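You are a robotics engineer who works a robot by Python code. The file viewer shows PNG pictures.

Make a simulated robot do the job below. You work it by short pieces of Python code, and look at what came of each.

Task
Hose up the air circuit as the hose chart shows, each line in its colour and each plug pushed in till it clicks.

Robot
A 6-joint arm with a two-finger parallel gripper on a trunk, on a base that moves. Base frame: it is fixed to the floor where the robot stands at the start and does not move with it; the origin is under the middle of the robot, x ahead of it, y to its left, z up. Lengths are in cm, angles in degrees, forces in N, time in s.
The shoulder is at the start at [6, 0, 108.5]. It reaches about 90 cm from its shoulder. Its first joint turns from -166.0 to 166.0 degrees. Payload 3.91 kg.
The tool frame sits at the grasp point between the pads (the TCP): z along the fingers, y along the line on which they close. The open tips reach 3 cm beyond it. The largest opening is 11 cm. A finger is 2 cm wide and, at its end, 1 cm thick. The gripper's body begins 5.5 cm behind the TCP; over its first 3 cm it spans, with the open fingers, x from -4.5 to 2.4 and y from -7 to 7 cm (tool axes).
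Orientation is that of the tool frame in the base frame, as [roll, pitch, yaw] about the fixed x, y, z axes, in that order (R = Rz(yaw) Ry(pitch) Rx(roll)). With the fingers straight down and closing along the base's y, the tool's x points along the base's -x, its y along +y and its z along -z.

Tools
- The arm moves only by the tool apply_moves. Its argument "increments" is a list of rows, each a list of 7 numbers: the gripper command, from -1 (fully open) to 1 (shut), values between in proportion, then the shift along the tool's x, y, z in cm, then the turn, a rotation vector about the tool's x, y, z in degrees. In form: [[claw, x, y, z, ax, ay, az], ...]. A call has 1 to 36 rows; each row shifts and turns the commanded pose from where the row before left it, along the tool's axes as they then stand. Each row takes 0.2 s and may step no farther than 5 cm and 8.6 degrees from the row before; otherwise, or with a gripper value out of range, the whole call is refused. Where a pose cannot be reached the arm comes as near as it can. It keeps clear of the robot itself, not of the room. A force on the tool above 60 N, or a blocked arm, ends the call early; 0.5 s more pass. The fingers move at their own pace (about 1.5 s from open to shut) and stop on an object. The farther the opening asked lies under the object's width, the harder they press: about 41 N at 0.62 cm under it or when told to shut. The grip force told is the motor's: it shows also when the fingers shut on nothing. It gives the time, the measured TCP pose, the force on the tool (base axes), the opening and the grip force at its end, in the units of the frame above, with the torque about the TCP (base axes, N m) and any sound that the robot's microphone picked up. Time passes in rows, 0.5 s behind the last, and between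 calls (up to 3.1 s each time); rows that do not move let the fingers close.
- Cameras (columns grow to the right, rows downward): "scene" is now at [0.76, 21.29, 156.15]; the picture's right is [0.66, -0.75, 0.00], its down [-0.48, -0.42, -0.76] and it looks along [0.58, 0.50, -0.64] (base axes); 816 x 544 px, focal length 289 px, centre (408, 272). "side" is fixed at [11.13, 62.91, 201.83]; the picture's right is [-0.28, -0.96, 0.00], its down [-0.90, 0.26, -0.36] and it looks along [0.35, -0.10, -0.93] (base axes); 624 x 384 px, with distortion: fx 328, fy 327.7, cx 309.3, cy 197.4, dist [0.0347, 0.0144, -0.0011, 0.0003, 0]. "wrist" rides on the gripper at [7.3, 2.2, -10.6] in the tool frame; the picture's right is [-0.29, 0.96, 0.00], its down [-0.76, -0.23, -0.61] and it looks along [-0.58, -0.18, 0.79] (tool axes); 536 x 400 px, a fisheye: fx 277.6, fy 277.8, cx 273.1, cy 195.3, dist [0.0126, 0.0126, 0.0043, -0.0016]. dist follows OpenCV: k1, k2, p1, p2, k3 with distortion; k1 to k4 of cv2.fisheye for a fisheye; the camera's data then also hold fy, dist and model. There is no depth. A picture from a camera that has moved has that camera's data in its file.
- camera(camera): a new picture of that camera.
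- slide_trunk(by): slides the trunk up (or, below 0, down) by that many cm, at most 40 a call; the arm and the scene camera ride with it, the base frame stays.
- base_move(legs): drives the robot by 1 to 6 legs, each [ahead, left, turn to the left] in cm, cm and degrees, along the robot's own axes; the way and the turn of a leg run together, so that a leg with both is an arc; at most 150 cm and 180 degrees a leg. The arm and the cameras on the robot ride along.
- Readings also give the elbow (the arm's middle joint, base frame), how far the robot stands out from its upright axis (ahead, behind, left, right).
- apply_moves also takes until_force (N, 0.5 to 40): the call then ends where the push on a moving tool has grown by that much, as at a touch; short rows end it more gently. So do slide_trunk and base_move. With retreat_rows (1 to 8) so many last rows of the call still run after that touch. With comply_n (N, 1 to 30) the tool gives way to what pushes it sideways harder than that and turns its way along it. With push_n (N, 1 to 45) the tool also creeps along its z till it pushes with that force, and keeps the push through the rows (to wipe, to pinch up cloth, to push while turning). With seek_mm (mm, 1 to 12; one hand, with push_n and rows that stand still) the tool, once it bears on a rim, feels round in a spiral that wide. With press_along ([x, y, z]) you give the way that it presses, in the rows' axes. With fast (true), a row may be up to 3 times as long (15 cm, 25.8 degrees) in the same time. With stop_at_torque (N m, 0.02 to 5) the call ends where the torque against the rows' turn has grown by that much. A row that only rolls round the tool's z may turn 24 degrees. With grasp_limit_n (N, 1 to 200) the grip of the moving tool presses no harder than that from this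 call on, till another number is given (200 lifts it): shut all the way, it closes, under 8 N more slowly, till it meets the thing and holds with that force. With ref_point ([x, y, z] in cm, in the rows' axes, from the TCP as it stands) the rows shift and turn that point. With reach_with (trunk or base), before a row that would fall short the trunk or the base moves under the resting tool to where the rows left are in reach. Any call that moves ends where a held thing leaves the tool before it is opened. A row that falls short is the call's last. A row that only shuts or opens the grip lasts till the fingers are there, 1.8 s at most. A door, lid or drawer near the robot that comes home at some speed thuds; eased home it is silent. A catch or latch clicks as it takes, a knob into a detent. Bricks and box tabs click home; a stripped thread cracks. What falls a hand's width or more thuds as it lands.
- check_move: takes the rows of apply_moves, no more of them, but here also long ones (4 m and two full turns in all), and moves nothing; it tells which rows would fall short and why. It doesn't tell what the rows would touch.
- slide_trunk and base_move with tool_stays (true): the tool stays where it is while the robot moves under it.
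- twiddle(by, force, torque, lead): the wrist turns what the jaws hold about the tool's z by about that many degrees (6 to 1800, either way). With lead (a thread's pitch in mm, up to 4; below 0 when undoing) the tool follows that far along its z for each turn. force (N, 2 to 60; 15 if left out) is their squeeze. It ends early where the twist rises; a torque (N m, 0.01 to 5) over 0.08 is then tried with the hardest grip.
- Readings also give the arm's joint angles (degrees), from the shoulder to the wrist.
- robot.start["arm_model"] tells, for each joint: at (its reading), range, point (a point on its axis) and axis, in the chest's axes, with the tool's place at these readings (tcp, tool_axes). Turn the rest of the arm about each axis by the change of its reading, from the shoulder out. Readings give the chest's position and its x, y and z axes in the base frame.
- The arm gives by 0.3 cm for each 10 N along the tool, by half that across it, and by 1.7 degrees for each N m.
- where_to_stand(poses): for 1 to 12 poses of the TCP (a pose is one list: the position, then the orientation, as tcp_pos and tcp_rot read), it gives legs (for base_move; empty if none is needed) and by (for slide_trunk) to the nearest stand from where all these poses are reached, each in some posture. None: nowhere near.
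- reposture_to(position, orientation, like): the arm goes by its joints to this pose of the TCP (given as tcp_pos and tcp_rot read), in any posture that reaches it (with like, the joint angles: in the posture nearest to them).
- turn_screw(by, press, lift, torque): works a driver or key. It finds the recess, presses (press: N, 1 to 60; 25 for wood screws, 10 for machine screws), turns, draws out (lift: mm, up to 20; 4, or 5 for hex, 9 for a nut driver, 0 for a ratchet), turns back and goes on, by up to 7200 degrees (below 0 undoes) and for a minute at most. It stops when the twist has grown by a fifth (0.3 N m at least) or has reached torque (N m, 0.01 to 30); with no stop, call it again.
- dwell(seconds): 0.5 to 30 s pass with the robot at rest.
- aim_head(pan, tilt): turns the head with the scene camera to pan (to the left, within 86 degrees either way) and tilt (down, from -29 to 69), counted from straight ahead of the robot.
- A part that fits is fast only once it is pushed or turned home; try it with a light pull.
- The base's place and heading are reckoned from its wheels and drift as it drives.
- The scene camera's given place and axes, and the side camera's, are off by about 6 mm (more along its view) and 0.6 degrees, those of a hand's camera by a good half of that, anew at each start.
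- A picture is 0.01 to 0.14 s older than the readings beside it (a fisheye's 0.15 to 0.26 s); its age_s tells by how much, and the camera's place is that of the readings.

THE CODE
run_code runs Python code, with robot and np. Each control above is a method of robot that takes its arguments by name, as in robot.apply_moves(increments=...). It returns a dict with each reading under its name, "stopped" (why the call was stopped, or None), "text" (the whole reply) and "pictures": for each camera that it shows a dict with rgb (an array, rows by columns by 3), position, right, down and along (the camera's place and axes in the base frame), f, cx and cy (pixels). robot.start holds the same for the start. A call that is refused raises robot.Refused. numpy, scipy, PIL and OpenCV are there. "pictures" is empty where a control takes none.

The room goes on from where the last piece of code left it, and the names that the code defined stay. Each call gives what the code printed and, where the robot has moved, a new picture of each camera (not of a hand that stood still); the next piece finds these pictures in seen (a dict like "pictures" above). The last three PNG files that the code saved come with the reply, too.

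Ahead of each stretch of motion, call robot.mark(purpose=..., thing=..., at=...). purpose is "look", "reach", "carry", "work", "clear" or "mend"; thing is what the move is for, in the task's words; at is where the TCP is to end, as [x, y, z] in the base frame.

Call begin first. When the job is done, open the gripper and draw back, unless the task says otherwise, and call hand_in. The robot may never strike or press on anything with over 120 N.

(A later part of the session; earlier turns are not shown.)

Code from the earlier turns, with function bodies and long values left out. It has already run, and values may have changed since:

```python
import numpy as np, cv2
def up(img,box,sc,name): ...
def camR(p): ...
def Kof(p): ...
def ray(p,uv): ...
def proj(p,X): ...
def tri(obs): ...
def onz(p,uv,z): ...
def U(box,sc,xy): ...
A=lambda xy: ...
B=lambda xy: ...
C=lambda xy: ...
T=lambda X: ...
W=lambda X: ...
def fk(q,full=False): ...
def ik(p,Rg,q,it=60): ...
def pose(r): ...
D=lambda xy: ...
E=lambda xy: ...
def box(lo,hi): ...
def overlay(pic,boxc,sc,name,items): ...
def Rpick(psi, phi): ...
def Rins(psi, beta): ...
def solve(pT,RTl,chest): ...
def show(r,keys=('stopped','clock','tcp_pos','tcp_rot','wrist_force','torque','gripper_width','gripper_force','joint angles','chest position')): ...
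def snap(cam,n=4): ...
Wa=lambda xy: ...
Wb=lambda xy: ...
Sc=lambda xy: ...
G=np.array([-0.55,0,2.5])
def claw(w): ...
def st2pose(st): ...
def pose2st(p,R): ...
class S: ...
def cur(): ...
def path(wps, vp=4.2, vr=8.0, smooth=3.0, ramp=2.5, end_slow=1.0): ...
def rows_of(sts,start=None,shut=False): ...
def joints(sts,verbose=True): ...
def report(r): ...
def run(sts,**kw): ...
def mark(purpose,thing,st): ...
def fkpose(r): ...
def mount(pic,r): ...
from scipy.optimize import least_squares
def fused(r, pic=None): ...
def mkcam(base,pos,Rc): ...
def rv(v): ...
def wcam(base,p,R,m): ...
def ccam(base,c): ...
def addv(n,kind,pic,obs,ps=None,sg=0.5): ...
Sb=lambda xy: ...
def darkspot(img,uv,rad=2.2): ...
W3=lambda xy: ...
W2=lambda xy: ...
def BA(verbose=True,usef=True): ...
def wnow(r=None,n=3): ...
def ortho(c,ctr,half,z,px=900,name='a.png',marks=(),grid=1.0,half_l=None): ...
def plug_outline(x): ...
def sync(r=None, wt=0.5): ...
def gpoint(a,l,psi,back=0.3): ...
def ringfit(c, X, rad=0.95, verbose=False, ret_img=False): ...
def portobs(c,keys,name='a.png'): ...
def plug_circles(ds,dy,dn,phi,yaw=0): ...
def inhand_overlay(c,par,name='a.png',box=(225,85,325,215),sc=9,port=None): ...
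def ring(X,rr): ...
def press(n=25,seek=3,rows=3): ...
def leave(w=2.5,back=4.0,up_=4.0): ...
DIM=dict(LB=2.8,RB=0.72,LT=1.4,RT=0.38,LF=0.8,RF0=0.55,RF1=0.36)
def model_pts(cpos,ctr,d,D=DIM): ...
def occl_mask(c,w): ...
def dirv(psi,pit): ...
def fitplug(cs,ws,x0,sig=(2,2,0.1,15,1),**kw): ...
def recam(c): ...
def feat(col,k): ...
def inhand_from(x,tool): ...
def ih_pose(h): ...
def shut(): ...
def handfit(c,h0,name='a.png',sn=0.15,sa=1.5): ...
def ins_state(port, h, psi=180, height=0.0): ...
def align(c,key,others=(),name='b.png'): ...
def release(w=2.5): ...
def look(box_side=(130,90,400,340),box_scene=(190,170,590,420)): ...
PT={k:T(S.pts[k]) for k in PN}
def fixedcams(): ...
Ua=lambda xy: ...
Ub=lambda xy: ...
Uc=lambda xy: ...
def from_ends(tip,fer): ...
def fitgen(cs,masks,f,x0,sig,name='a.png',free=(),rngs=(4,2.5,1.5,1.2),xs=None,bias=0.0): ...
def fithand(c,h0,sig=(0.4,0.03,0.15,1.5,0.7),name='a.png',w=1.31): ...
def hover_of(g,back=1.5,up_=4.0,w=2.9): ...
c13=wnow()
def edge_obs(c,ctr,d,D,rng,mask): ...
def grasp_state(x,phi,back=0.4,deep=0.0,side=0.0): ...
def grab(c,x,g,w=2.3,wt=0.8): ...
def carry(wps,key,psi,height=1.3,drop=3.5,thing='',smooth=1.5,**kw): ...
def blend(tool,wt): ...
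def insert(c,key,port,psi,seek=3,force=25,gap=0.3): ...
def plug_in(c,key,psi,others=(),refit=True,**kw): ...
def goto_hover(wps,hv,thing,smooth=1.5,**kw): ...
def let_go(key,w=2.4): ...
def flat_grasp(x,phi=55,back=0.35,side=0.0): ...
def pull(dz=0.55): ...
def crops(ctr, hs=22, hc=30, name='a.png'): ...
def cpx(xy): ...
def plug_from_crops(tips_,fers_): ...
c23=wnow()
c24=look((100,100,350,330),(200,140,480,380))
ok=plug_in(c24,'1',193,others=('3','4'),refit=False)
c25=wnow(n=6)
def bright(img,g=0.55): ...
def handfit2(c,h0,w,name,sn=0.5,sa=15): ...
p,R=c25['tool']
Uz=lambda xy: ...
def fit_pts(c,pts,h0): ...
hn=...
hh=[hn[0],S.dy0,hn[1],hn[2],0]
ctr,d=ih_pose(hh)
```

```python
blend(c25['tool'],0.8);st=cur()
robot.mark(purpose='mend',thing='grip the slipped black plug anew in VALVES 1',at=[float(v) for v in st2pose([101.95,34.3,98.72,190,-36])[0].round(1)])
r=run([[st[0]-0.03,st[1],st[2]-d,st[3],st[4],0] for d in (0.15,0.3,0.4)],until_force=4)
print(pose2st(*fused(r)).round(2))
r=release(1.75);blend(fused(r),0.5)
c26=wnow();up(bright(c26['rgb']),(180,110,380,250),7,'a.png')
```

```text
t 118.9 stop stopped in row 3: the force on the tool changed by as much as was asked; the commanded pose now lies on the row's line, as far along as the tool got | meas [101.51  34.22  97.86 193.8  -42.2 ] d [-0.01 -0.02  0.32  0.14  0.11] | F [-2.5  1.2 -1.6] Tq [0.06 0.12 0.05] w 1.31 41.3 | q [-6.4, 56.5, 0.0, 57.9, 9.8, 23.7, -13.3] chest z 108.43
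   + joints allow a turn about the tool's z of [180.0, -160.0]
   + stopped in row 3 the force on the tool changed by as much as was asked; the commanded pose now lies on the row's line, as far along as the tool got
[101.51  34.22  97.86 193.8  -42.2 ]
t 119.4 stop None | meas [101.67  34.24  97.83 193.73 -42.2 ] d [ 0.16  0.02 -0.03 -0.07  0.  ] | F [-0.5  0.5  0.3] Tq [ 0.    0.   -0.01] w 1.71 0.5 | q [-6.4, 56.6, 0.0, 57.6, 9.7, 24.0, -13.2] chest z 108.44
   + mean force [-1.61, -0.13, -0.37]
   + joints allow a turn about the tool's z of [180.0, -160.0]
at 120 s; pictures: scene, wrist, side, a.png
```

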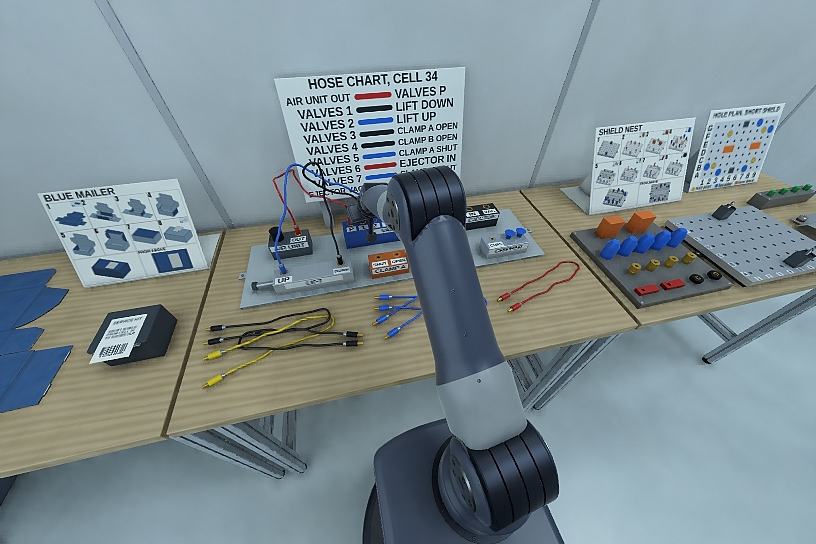

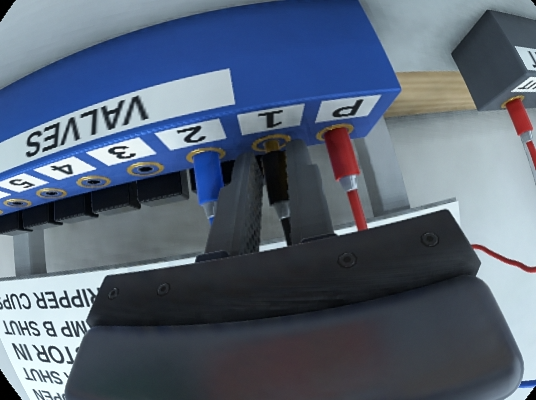

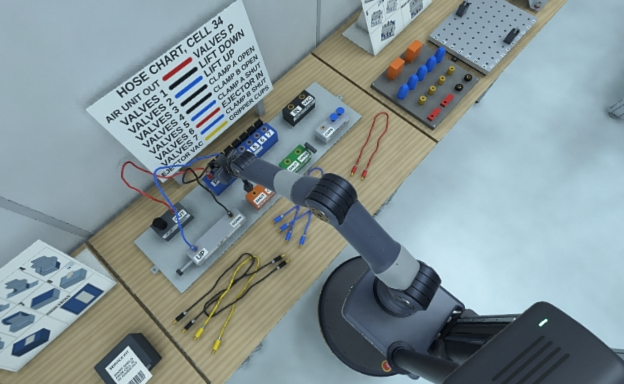

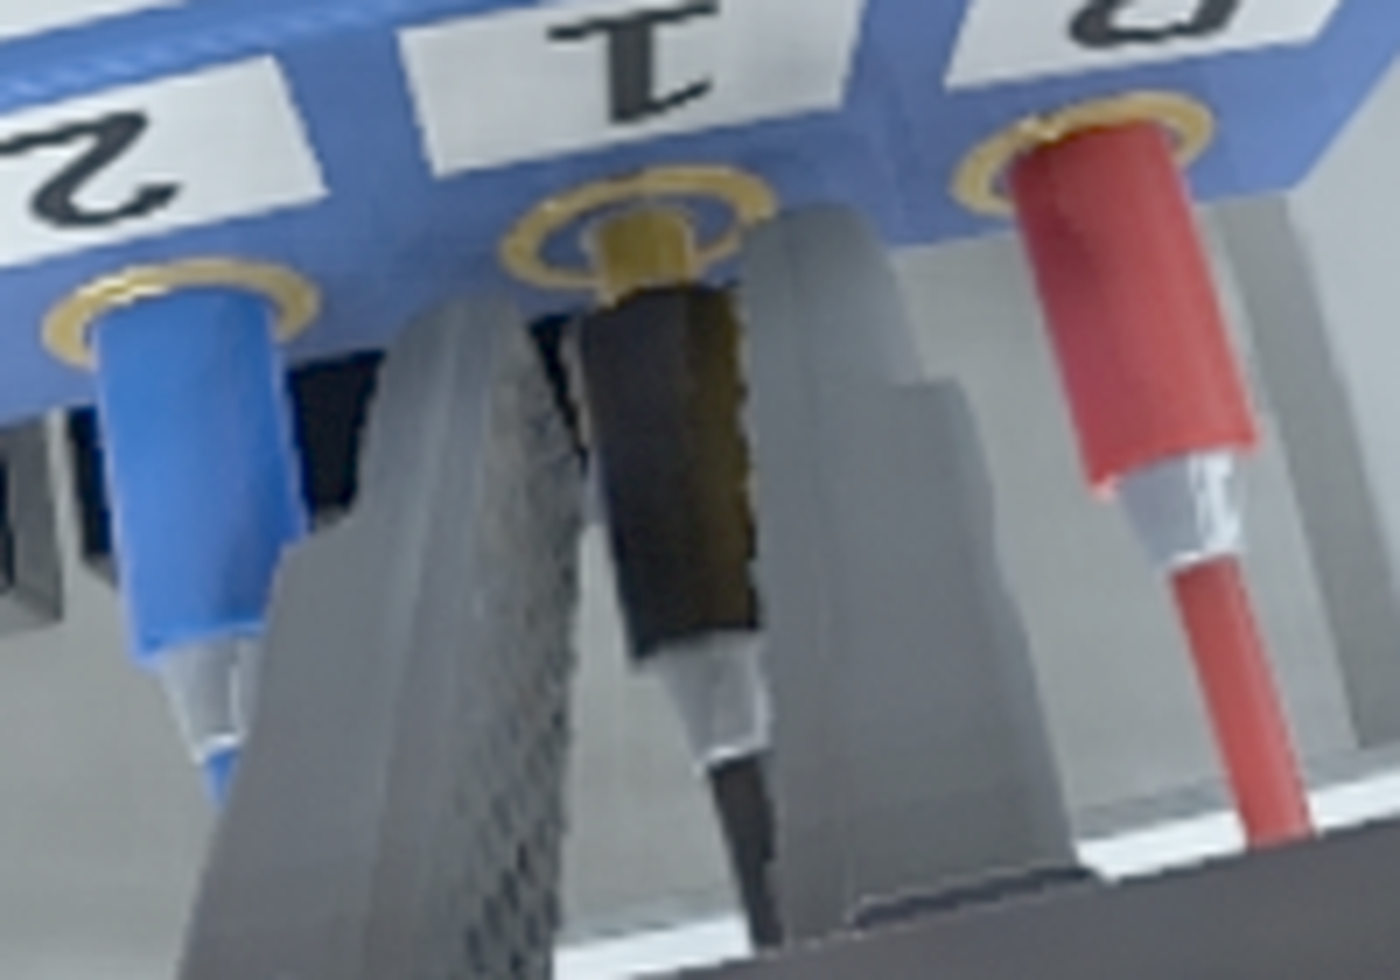

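```python
def fit_pts_world(c,pts,x0,Uz):
    cc=dict(c);cc['rgb']=bright(c['rgb'])
    def curves(x):
        d=W([x[3],x[4],-1]);d/=np.linalg.norm(d);ctr=W(x[:3]);v=c['position']-ctr;vp=v-(v@d)*d;e1=vp/np.linalg.norm(vp);e2=np.cross(d,e1);t=np.linspace(-1.57,1.57,200);hh=DIM['LB']/2
        arc=lambda s_,rr:ctr+d*s_+rr*(np.outer(np.cos(t),e1)+np.outer(np.sin(t),e2))
        sl=lambda s0,s1,rr:np.vstack([ctr+np.outer(np.linspace(s0,s1,200),d)+sg*rr*e2 for sg in(1,-1)])
        return {'front':arc(hh,.7),'rear':arc(-hh,.7),'fer':arc(-hh-.8,.36),'body':sl(-hh,hh,.7),'tip':sl(hh,hh+1.4,.375)}
    def res(x):
        cv={k:proj(c,v) for k,v in curves(x).items()};t=(x[2]-x0[2])
        return [np.linalg.norm(cv[k]-Uz(q),axis=1).min()/0.5 for k,q in pts]+[(x[0]+x[3]*t-x0[0])/0.1,(x[1]+x[4]*t-x0[1])/0.1,x[3]/0.1,x[4]/0.1]
    s_=least_squares(res,np.r_[x0+[0,0,2.2],0,0],x_scale=[.1,.1,.1,.03,.03]);print(s_.x.round(2),s_.fun.round(1));return s_.x
xw=fit_pts_world(c26,[('front',(615,300)),('front',(660,286)),('front',(720,287)),('body',(584,340)),('body',(603,500)),('body',(626,630)),('rear',(660,650)),('rear',(740,632)),('fer',(715,765)),('fer',(755,753)),('tip',(587,235)),('tip',(597,285)),('tip',(690,228)),('tip',(698,275))],PT['1'],Uz)
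tilt=np.degrees(np.arctan(xw[3]));print('tilt',tilt,'depth',PT['1'][2]-(xw[2]-1.39-1.5))
blend(c26['tool'],0.7)
g=[xw[0]+0.45*np.cos(np.radians(10)),xw[1]+0.45*np.sin(np.radians(10)),xw[2]+0.45,191,-37]
r=run(path([g+[1.75]]));t1=fused(r)
r=shut();t2=fused(r)
c27=wnow();up(bright(c27['rgb']),(180,110,380,250),7,'a.png')
p,R=(t1[0]+t2[0])/2,t2[1];cc=R.T@(W(xw[:3])-p);d=R.T@W([xw[3],xw[4],-1]);f=np.degrees(np.arctan2(d[2],d[0]));ax=np.array([np.cos(np.radians(f)),0,np.sin(np.radians(f))]);n=np.array([ax[2],0,-ax[0]])
S.h=np.array([(cc-G)@ax,0,(cc-G)@n,f,0]);print(S.h.round(2))
```

```text
[101.23  34.21  98.45   0.09   0.01] [ 0.1  0.3  0.1  3.2  0.2  0.5  1.3  0.2  0.9  0.6  1.8  1.8  0.9  0.2 -0.7  0.3  0.9  0.1]
tilt 4.967211095686069 depth 0.569410398474119
t 120.8 stop None | meas [101.6   34.29  98.83 190.91 -37.1 ] d [-0.07  0.01 -0.07 -0.09 -0.1 ] | F [-0.1  0.4 -1. ] Tq [-0.01 -0.03  0.01] w 1.7 0.0 | q [-7.1, 57.1, 0.0, 52.1, 3.0, 33.6, -4.1] chest z 108.43
   + joints allow a turn about the tool's z of [170.0, -170.0]
t 121.4 stop None | meas [101.57  34.31  98.82 190.91 -37.1 ] d [-0.1   0.02 -0.08 -0.09 -0.1 ] | F [1.4 0.1 0.3] Tq [ 0.02 -0.04  0.02] w 1.34 40.6 | q [-7.2, 57.1, 0.0, 52.1, 2.9, 33.7, -4.1] chest z 108.43
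   + mean force [-0.06, 0.46, 0.02]
   + joints allow a turn about the tool's z of [170.0, -170.0]
[ 0.34  0.    0.4  57.85  0.  ]
at 121 s; pictures: scene, wrist, side, a.png
```

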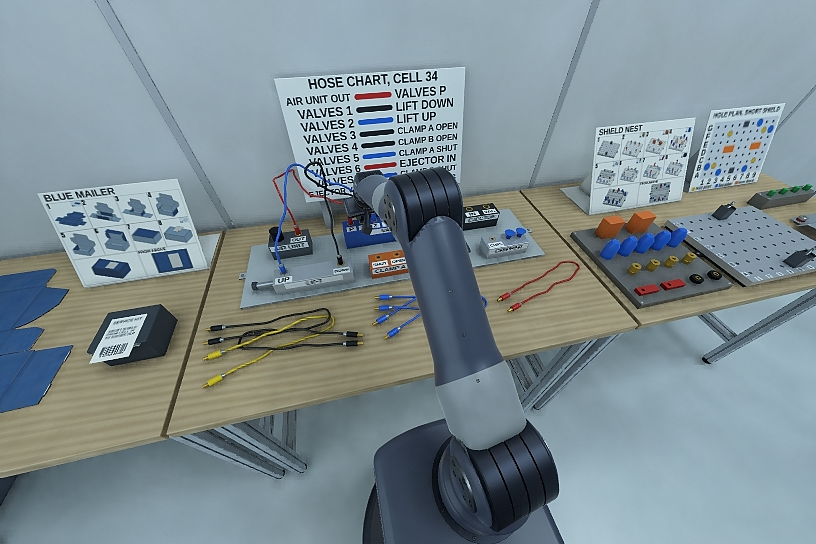

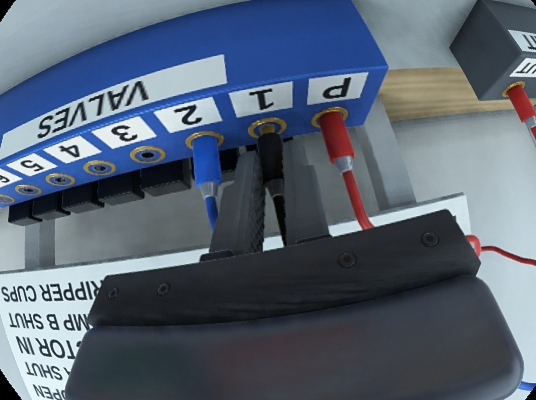

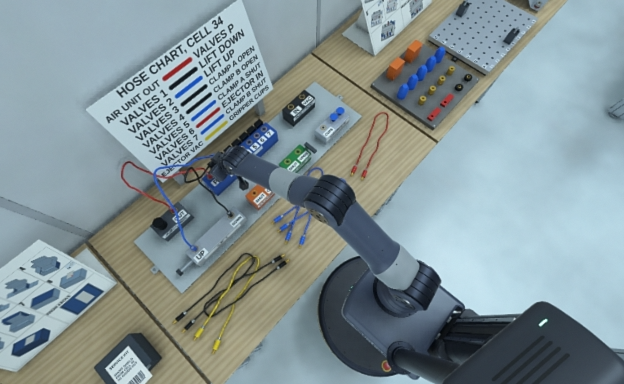

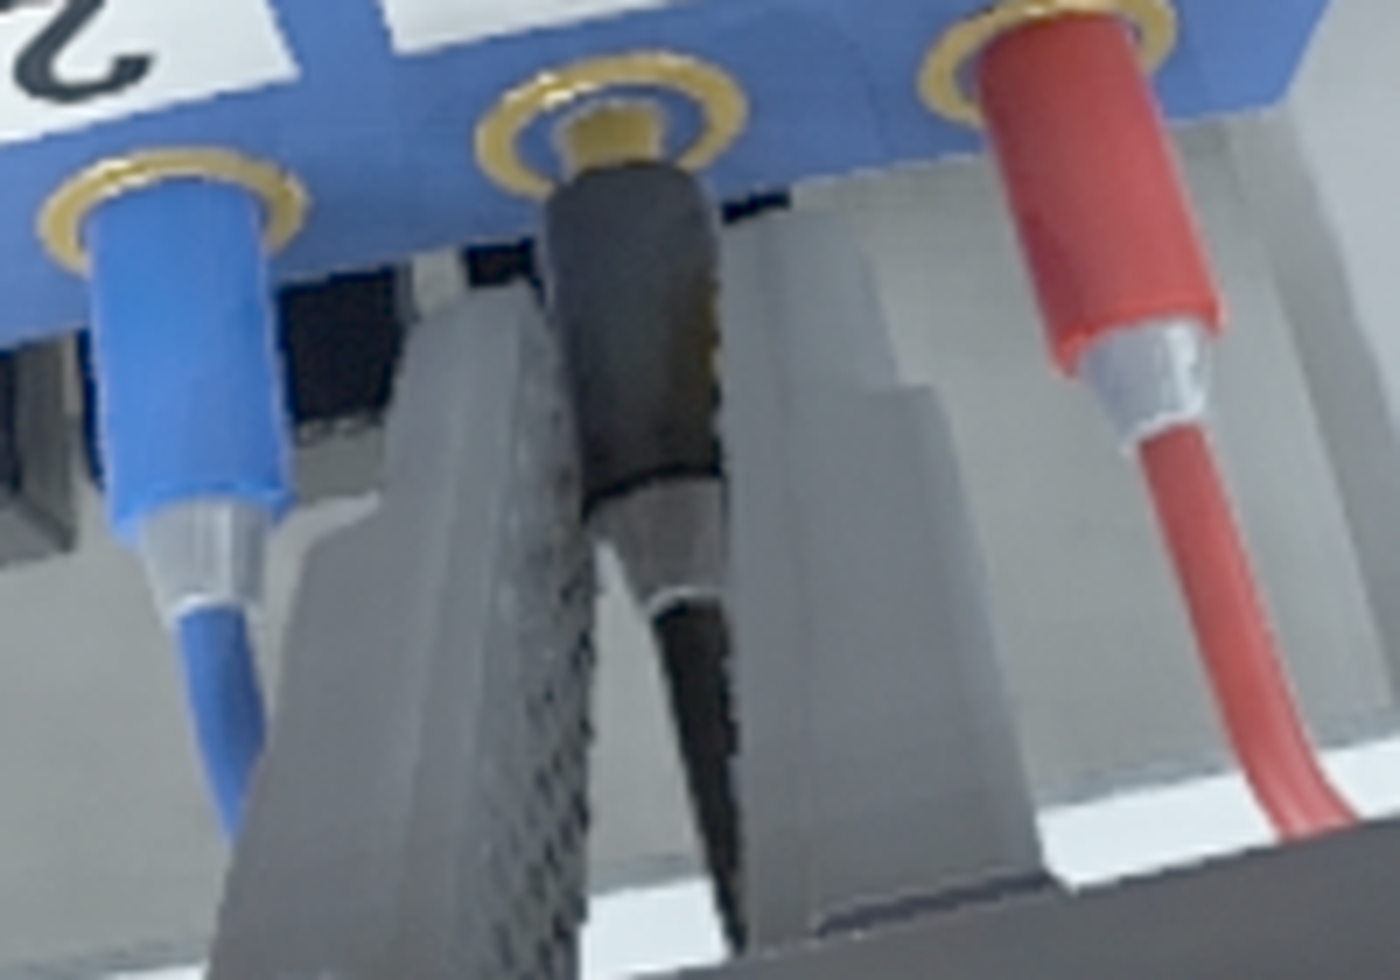

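```python
S.h=handfit2(c27,[0.6,0,0.4,58,0],1.33,'b.png',sn=0.2,sa=5)
p,R=c27['tool'];ctr,d=ih_pose(S.h);print('ctr',T(p+R@ctr).round(2),'dir',T(R@d).round(3),'at port level',(T(p+R@ctr)+T(R@d)*(T(p+R@ctr)[2]-PT['1'][2])).round(2))
print(np.round(ins_state(PT['1'],S.h,191,-0.7),2),cur().round(2))
```

```text
fit [ 0.416 -0.033  0.481 57.338  0.068  0.05 ] +- [0.045 0.013 0.073 0.644 0.238 0.089] pts [41]
ctr [101.19  34.21  98.42] dir [ 0.076  0.019 -0.997] at port level [101.36  34.25  96.13]
[101.97  34.32  98.73 191.   -32.66] [101.67  34.29  98.9  191.   -37.  ]
at 121 s; pictures: b.png
```

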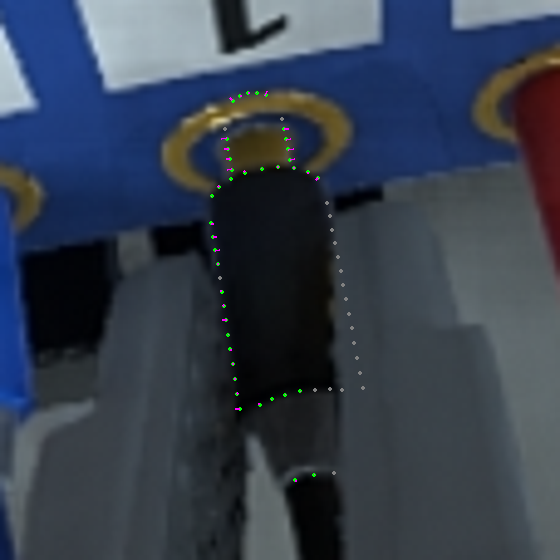

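```python
blend(c27['tool'],0.7)
port=np.array([101.43,34.23,96.13])
mark('work','push plug into VALVES 1',ins_state(port,S.h,191,-1.5))
sts=[ins_state(port,S.h,191,-d)+[0] for d in (0.6,0.85,1.1,1.3,1.5,1.7,1.9,2.1,2.3,2.5)]
r=run(sts,until_force=32);print(r.get('heard'))
S.cmd=fused(r);print('depth',ins_state(port,S.h,191,0)[2]-cur()[2])
c28=wnow();up(bright(c28['rgb']),(180,110,380,250),7,'a.png')
```

```text
t 123.7 stop None | meas [101.86  34.42  97.99 190.99 -33.5 ] d [-0.03  0.07  1.06 -0.01 -0.84] | F [-1.9  0.1 16.7] Tq [ 0.04 -0.03  0.03] w 1.34 41.0 | q [-7.3, 59.7, 0.0, 47.2, 2.0, 39.6, -3.3] chest z 108.56
   + joints allow a turn about the tool's z of [170.0, -170.0]
None
depth 1.4421357140430189
at 124 s; pictures: scene, wrist, side, a.png
```

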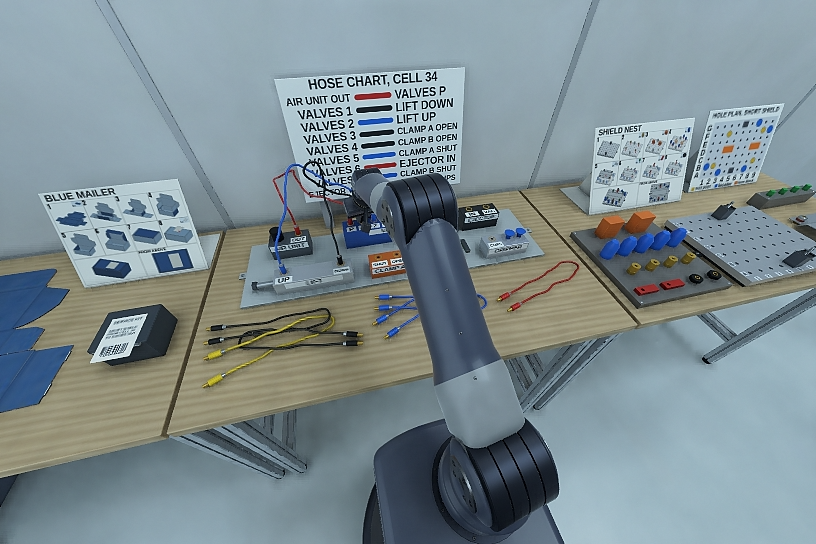

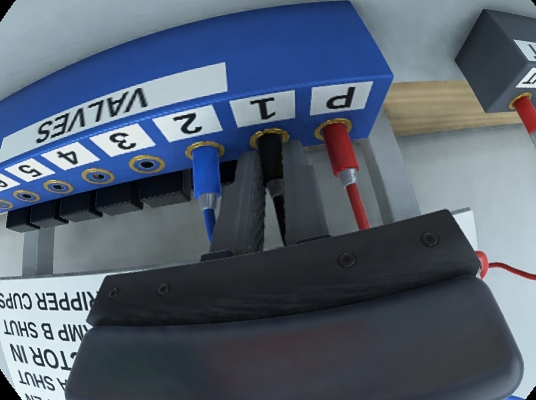

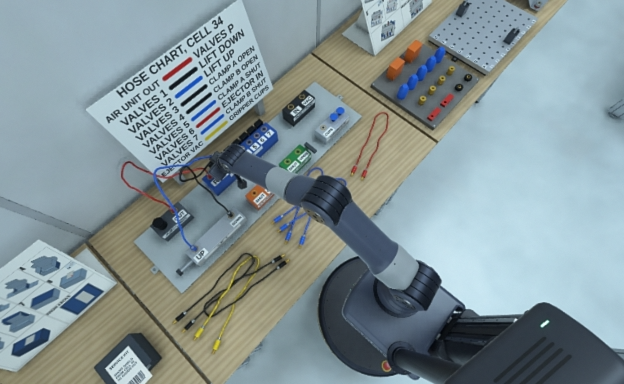

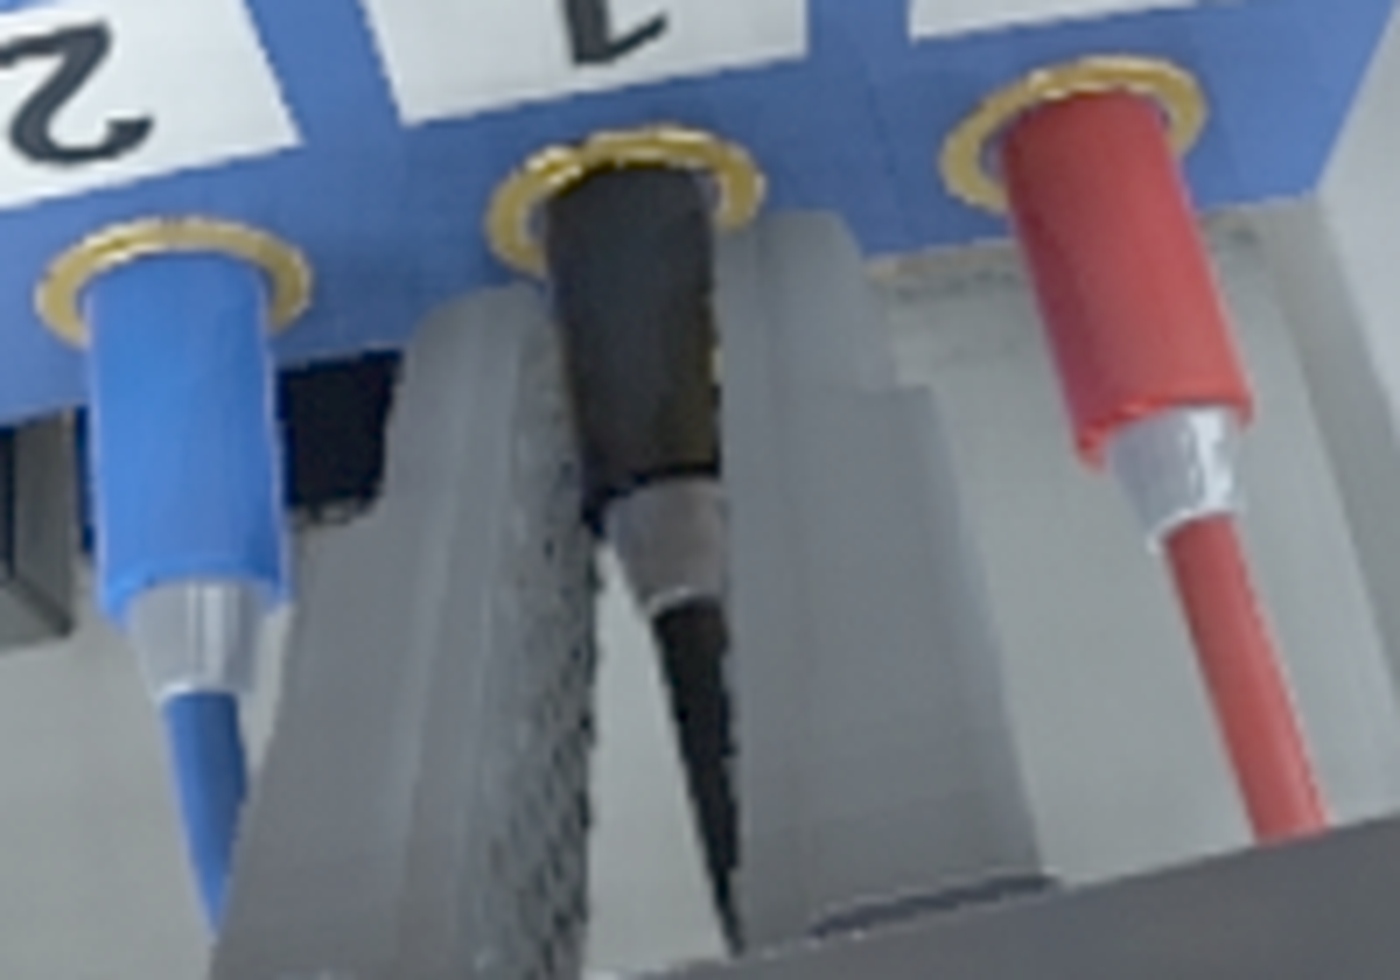

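```python
st=cur()
r=run([[st[0],st[1],st[2]-d,st[3],st[4],0] for d in (0.2,0.4,0.6,0.8)],until_force=13);print(r.get('heard'))
print('depth',ins_state(port,S.h,191,0)[2]-pose2st(*fused(r))[2])
c29=wnow();up(bright(c29['rgb']),(180,110,380,250),7,'a.png')
```

```text
t 124.9 stop None | meas [101.87  34.41  97.98 190.87 -34.1 ] d [ 0.01 -0.01  0.79 -0.11 -0.6 ] | F [-4.4  0.3 29.6] Tq [ 0.02 -0.1   0.01] w 1.34 41.5 | q [-7.3, 59.8, 0.0, 47.4, 1.9, 38.8, -3.3] chest z 108.57
   + joints allow a turn about the tool's z of [170.0, -170.0]
None
depth 1.4527859125249876
at 125 s; pictures: scene, wrist, side, a.png
```

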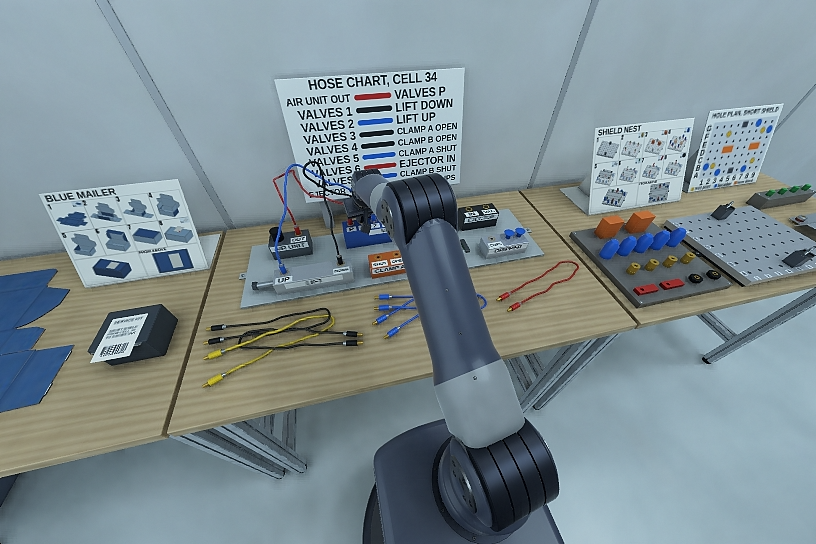

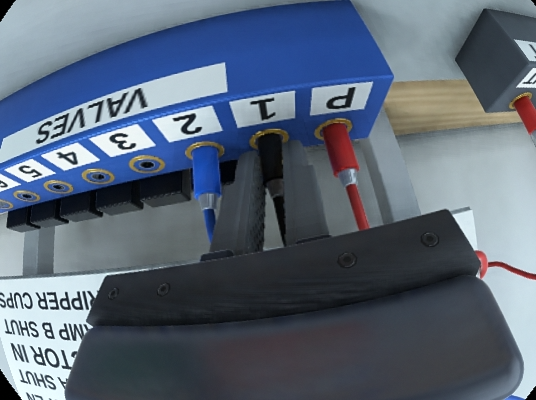

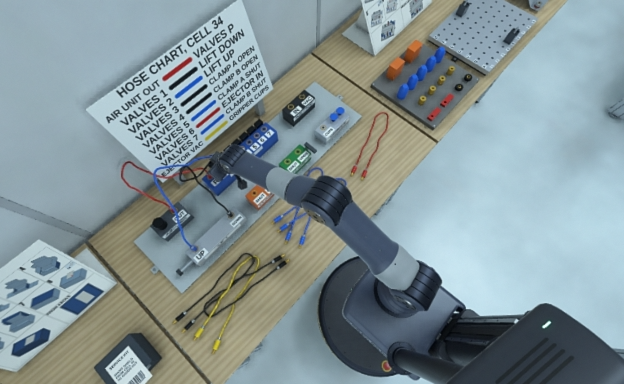

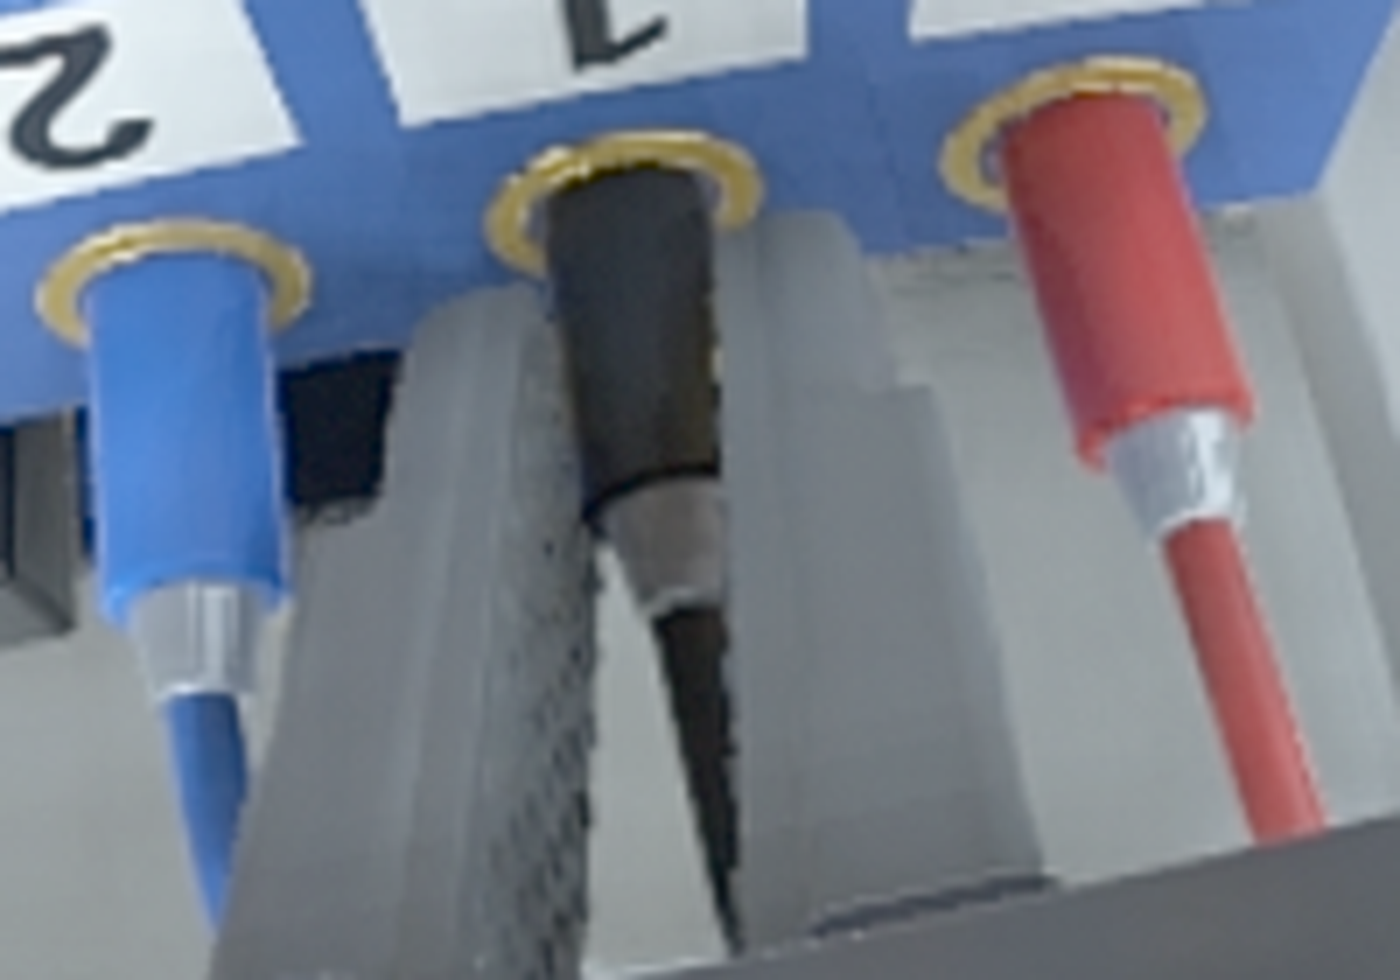

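```python
print([ (l['clock'],l.get('heard')) for l in S.log[-10:]])
st=cur();z0=pose2st(*fused(r))[2]
mark('work','light pull on plug in VALVES 1',pose2st(*fused(r)))
r=run([[st[0],st[1],st[2]+d,st[3],st[4],0] for d in (0.7,1.4,1.85,2.15,2.35)]);print(r.get('heard'))
print('rose',pose2st(*fused(r))[2]-z0)
c29=wnow();up(bright(c29['rgb']),(180,110,380,250),7,'a.png')
```

```text
[(109.3, None), (110.8, None), (116.1, 'snap'), (117.3, None), (118.9, None), (119.4, None), (120.8, None), (121.4, None), (123.7, None), (124.9, None)]
t 126.2 stop None | meas [101.95  34.31  97.92 191.14 -32.7 ] d [ 0.08 -0.11 -1.62  0.15  0.8 ] | F [ 2.9  2.7 -2.9] Tq [ 0.09 -0.08  0.06] w 1.34 41.3 | q [-7.2, 59.7, 0.0, 46.6, 2.2, 41.0, -3.5] chest z 108.43
   + joints allow a turn about the tool's z of [170.0, -170.0]
None
rose -0.05483572514418711
at 126 s; pictures: scene, wrist, side, a.png
```

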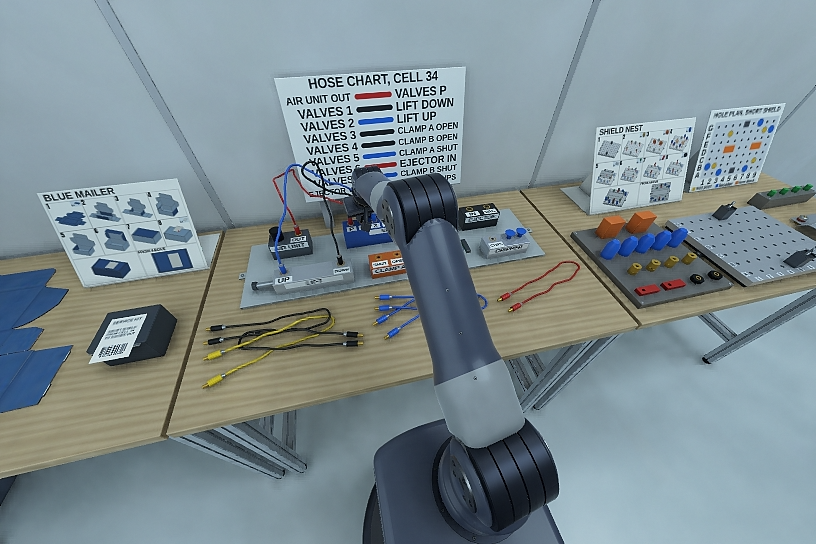

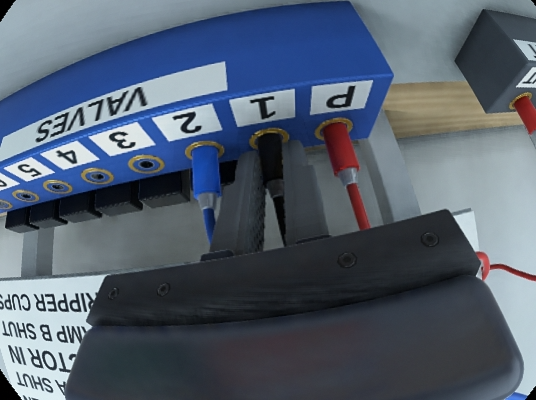

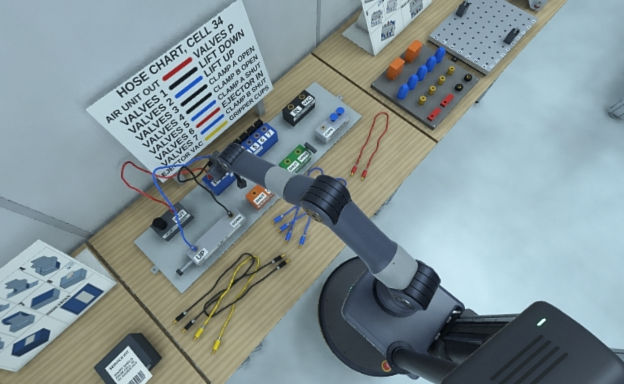

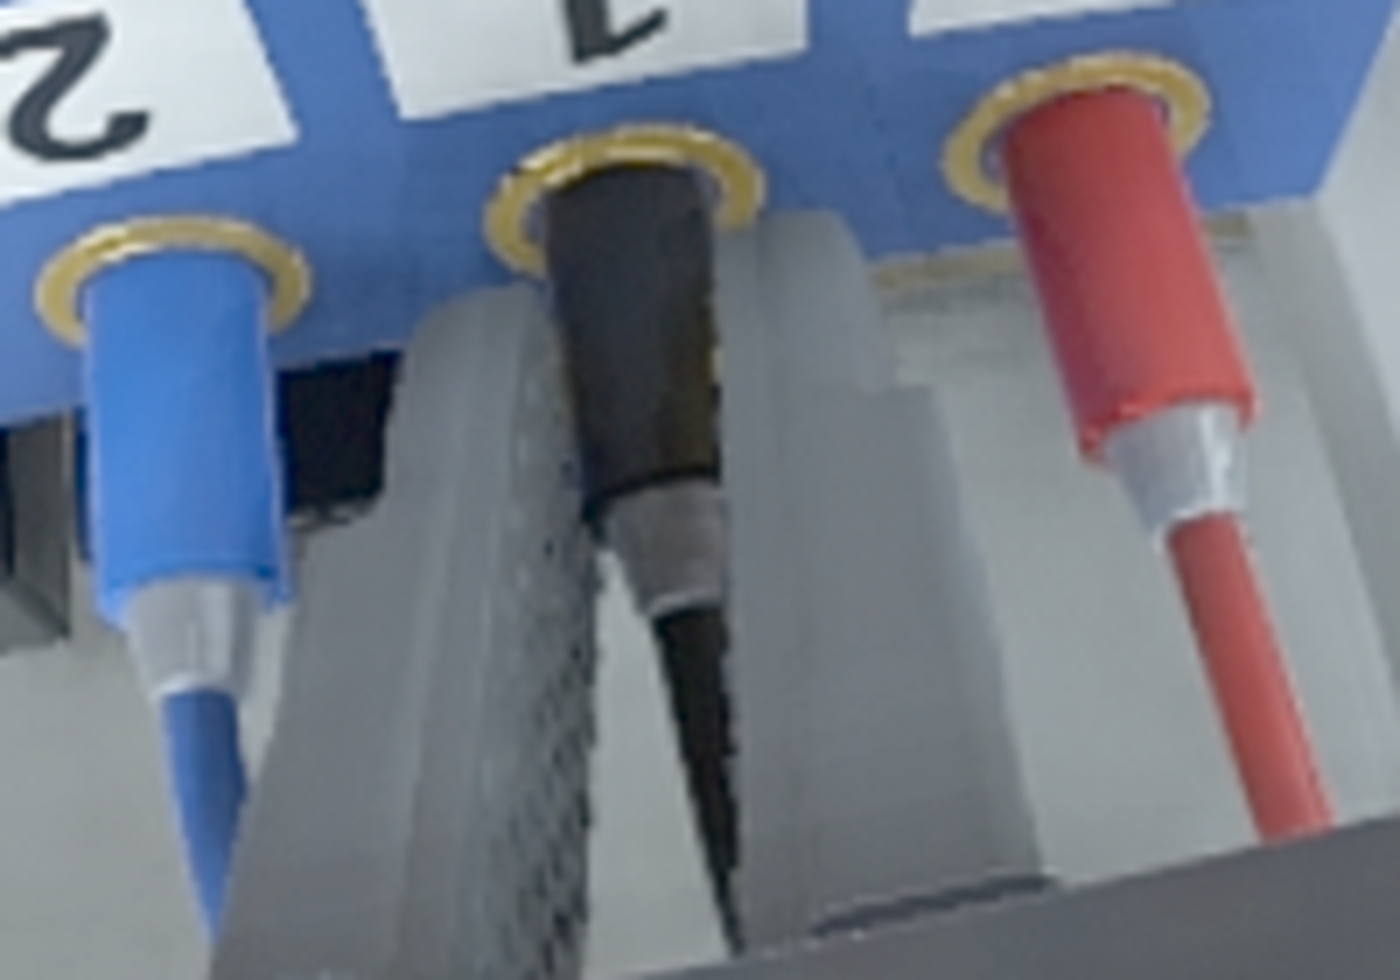

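```python
st=cur()
r=run([[st[0]+0.03,st[1]+0.04,st[2]+d,st[3],st[4],0] for d in (0.2,0.4,0.4)]);print(r.get('heard'))
print('rose',pose2st(*fused(r))[2]-z0)
c29=wnow();up(bright(c29['rgb']),(180,110,380,250),7,'a.png')
```

```text
t 127.2 stop None | meas [101.84  34.42  98.76 191.08 -32.7 ] d [-0.06 -0.04 -1.18  0.1   0.8 ] | F [-1.5 -0.4  0.5] Tq [0.01 0.13 0.02] w 1.34 41.0 | q [-7.2, 59.4, 0.0, 45.8, 2.0, 42.1, -3.3] chest z 108.51
   + joints allow a turn about the tool's z of [170.0, -170.0]
None
rose 0.7851546621613892
at 127 s; pictures: scene, wrist, side, a.png
```

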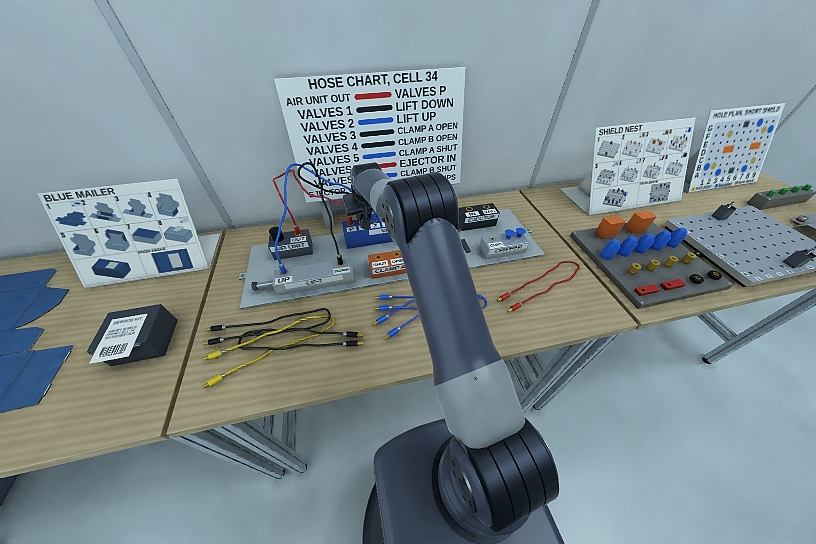

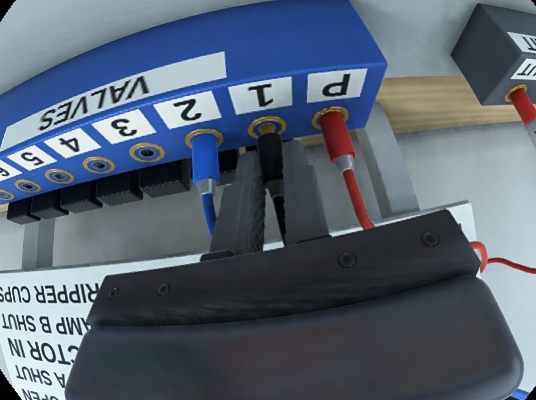

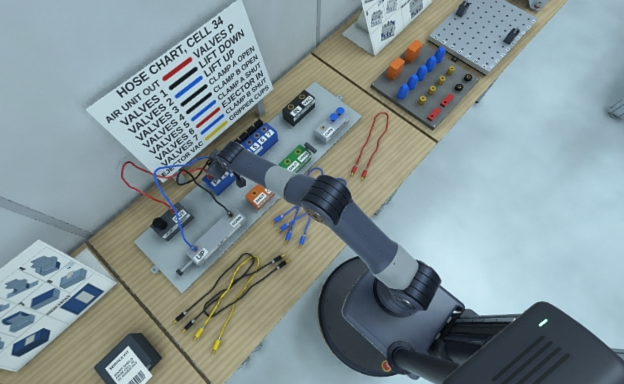

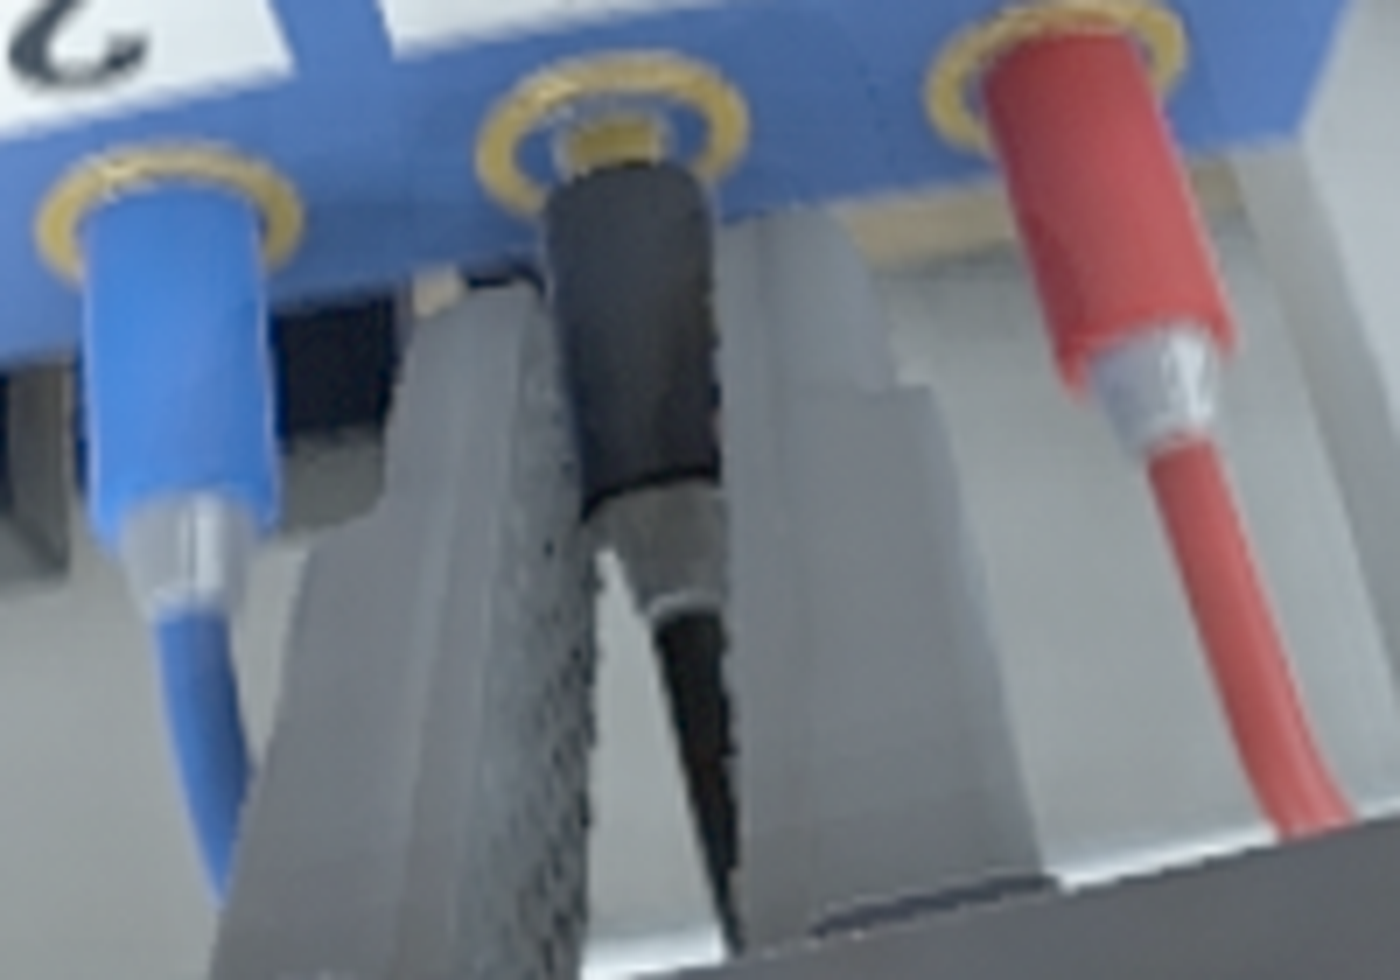

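```python
S.cmd=fused(r);print(cur())
robot.mark(purpose='mend',thing='push black plug into VALVES 1 afresh',at=[float(v) for v in st2pose(ins_state(port,S.h,191,-1.5))[0].round(1)])
tg=ins_state(port+[0.03,0,0],S.h,191,0.35);tg[4]+=1.0
r=run([[tg[0],tg[1],(cur()[2]+tg[2])/2,tg[3],tg[4],0],tg+[0]])
r=press(20,3);e=cur();ref=ins_state(port,S.h,191,0);print('depth',ref[2]-e[2],e[:2]-ref[:2],r.get('heard'))
c29=wnow();up(bright(c29['rgb']),(180,110,380,250),7,'a.png')
```

```text
[101.83907486  34.4161562   98.76335843 191.08481771 -32.70006777]
t 128.3 stop None | meas [102.1   34.26  99.97 190.92 -31.9 ] d [ 0.17 -0.09  0.19 -0.08 -0.24] | F [-0.1 -0.6 -1.1] Tq [-0.02  0.01  0.02] w 1.34 41.1 | q [-7.3, 59.3, 0.0, 43.7, 1.5, 45.1, -3.0] chest z 108.49
   + joints allow a turn about the tool's z of [170.0, -170.0]
   + heard pop
t 131.9 stop stopped in row 3: it sank and bears again, or is held from two sides; the commanded pose is now the measured one | meas [101.96  34.37  98.03 190.92 -32.6 ] d [ 0.04  0.02 -1.75 -0.08 -0.94] | F [-3.4 -1.1  2.7] Tq [-0.07  0.08 -0.02] w 1.34 41.5 | q [-7.3, 60.1, 0.0, 45.8, 1.7, 41.6, -3.2] chest z 108.46
   + mean force [-1.5, -0.35, 6.54]
   + joints allow a turn about the tool's z of [170.0, -170.0]
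   + the tool went since the first touch [-0.04, -0.03, -0.93]
   + heard snap
   + stopped in row 3 it sank and bears again, or is held from two sides; the commanded pose is now the measured one
depth 1.4007839054911102 [0.06566009 0.0233101 ] snap
at 132 s; pictures: scene, wrist, side, a.png
```

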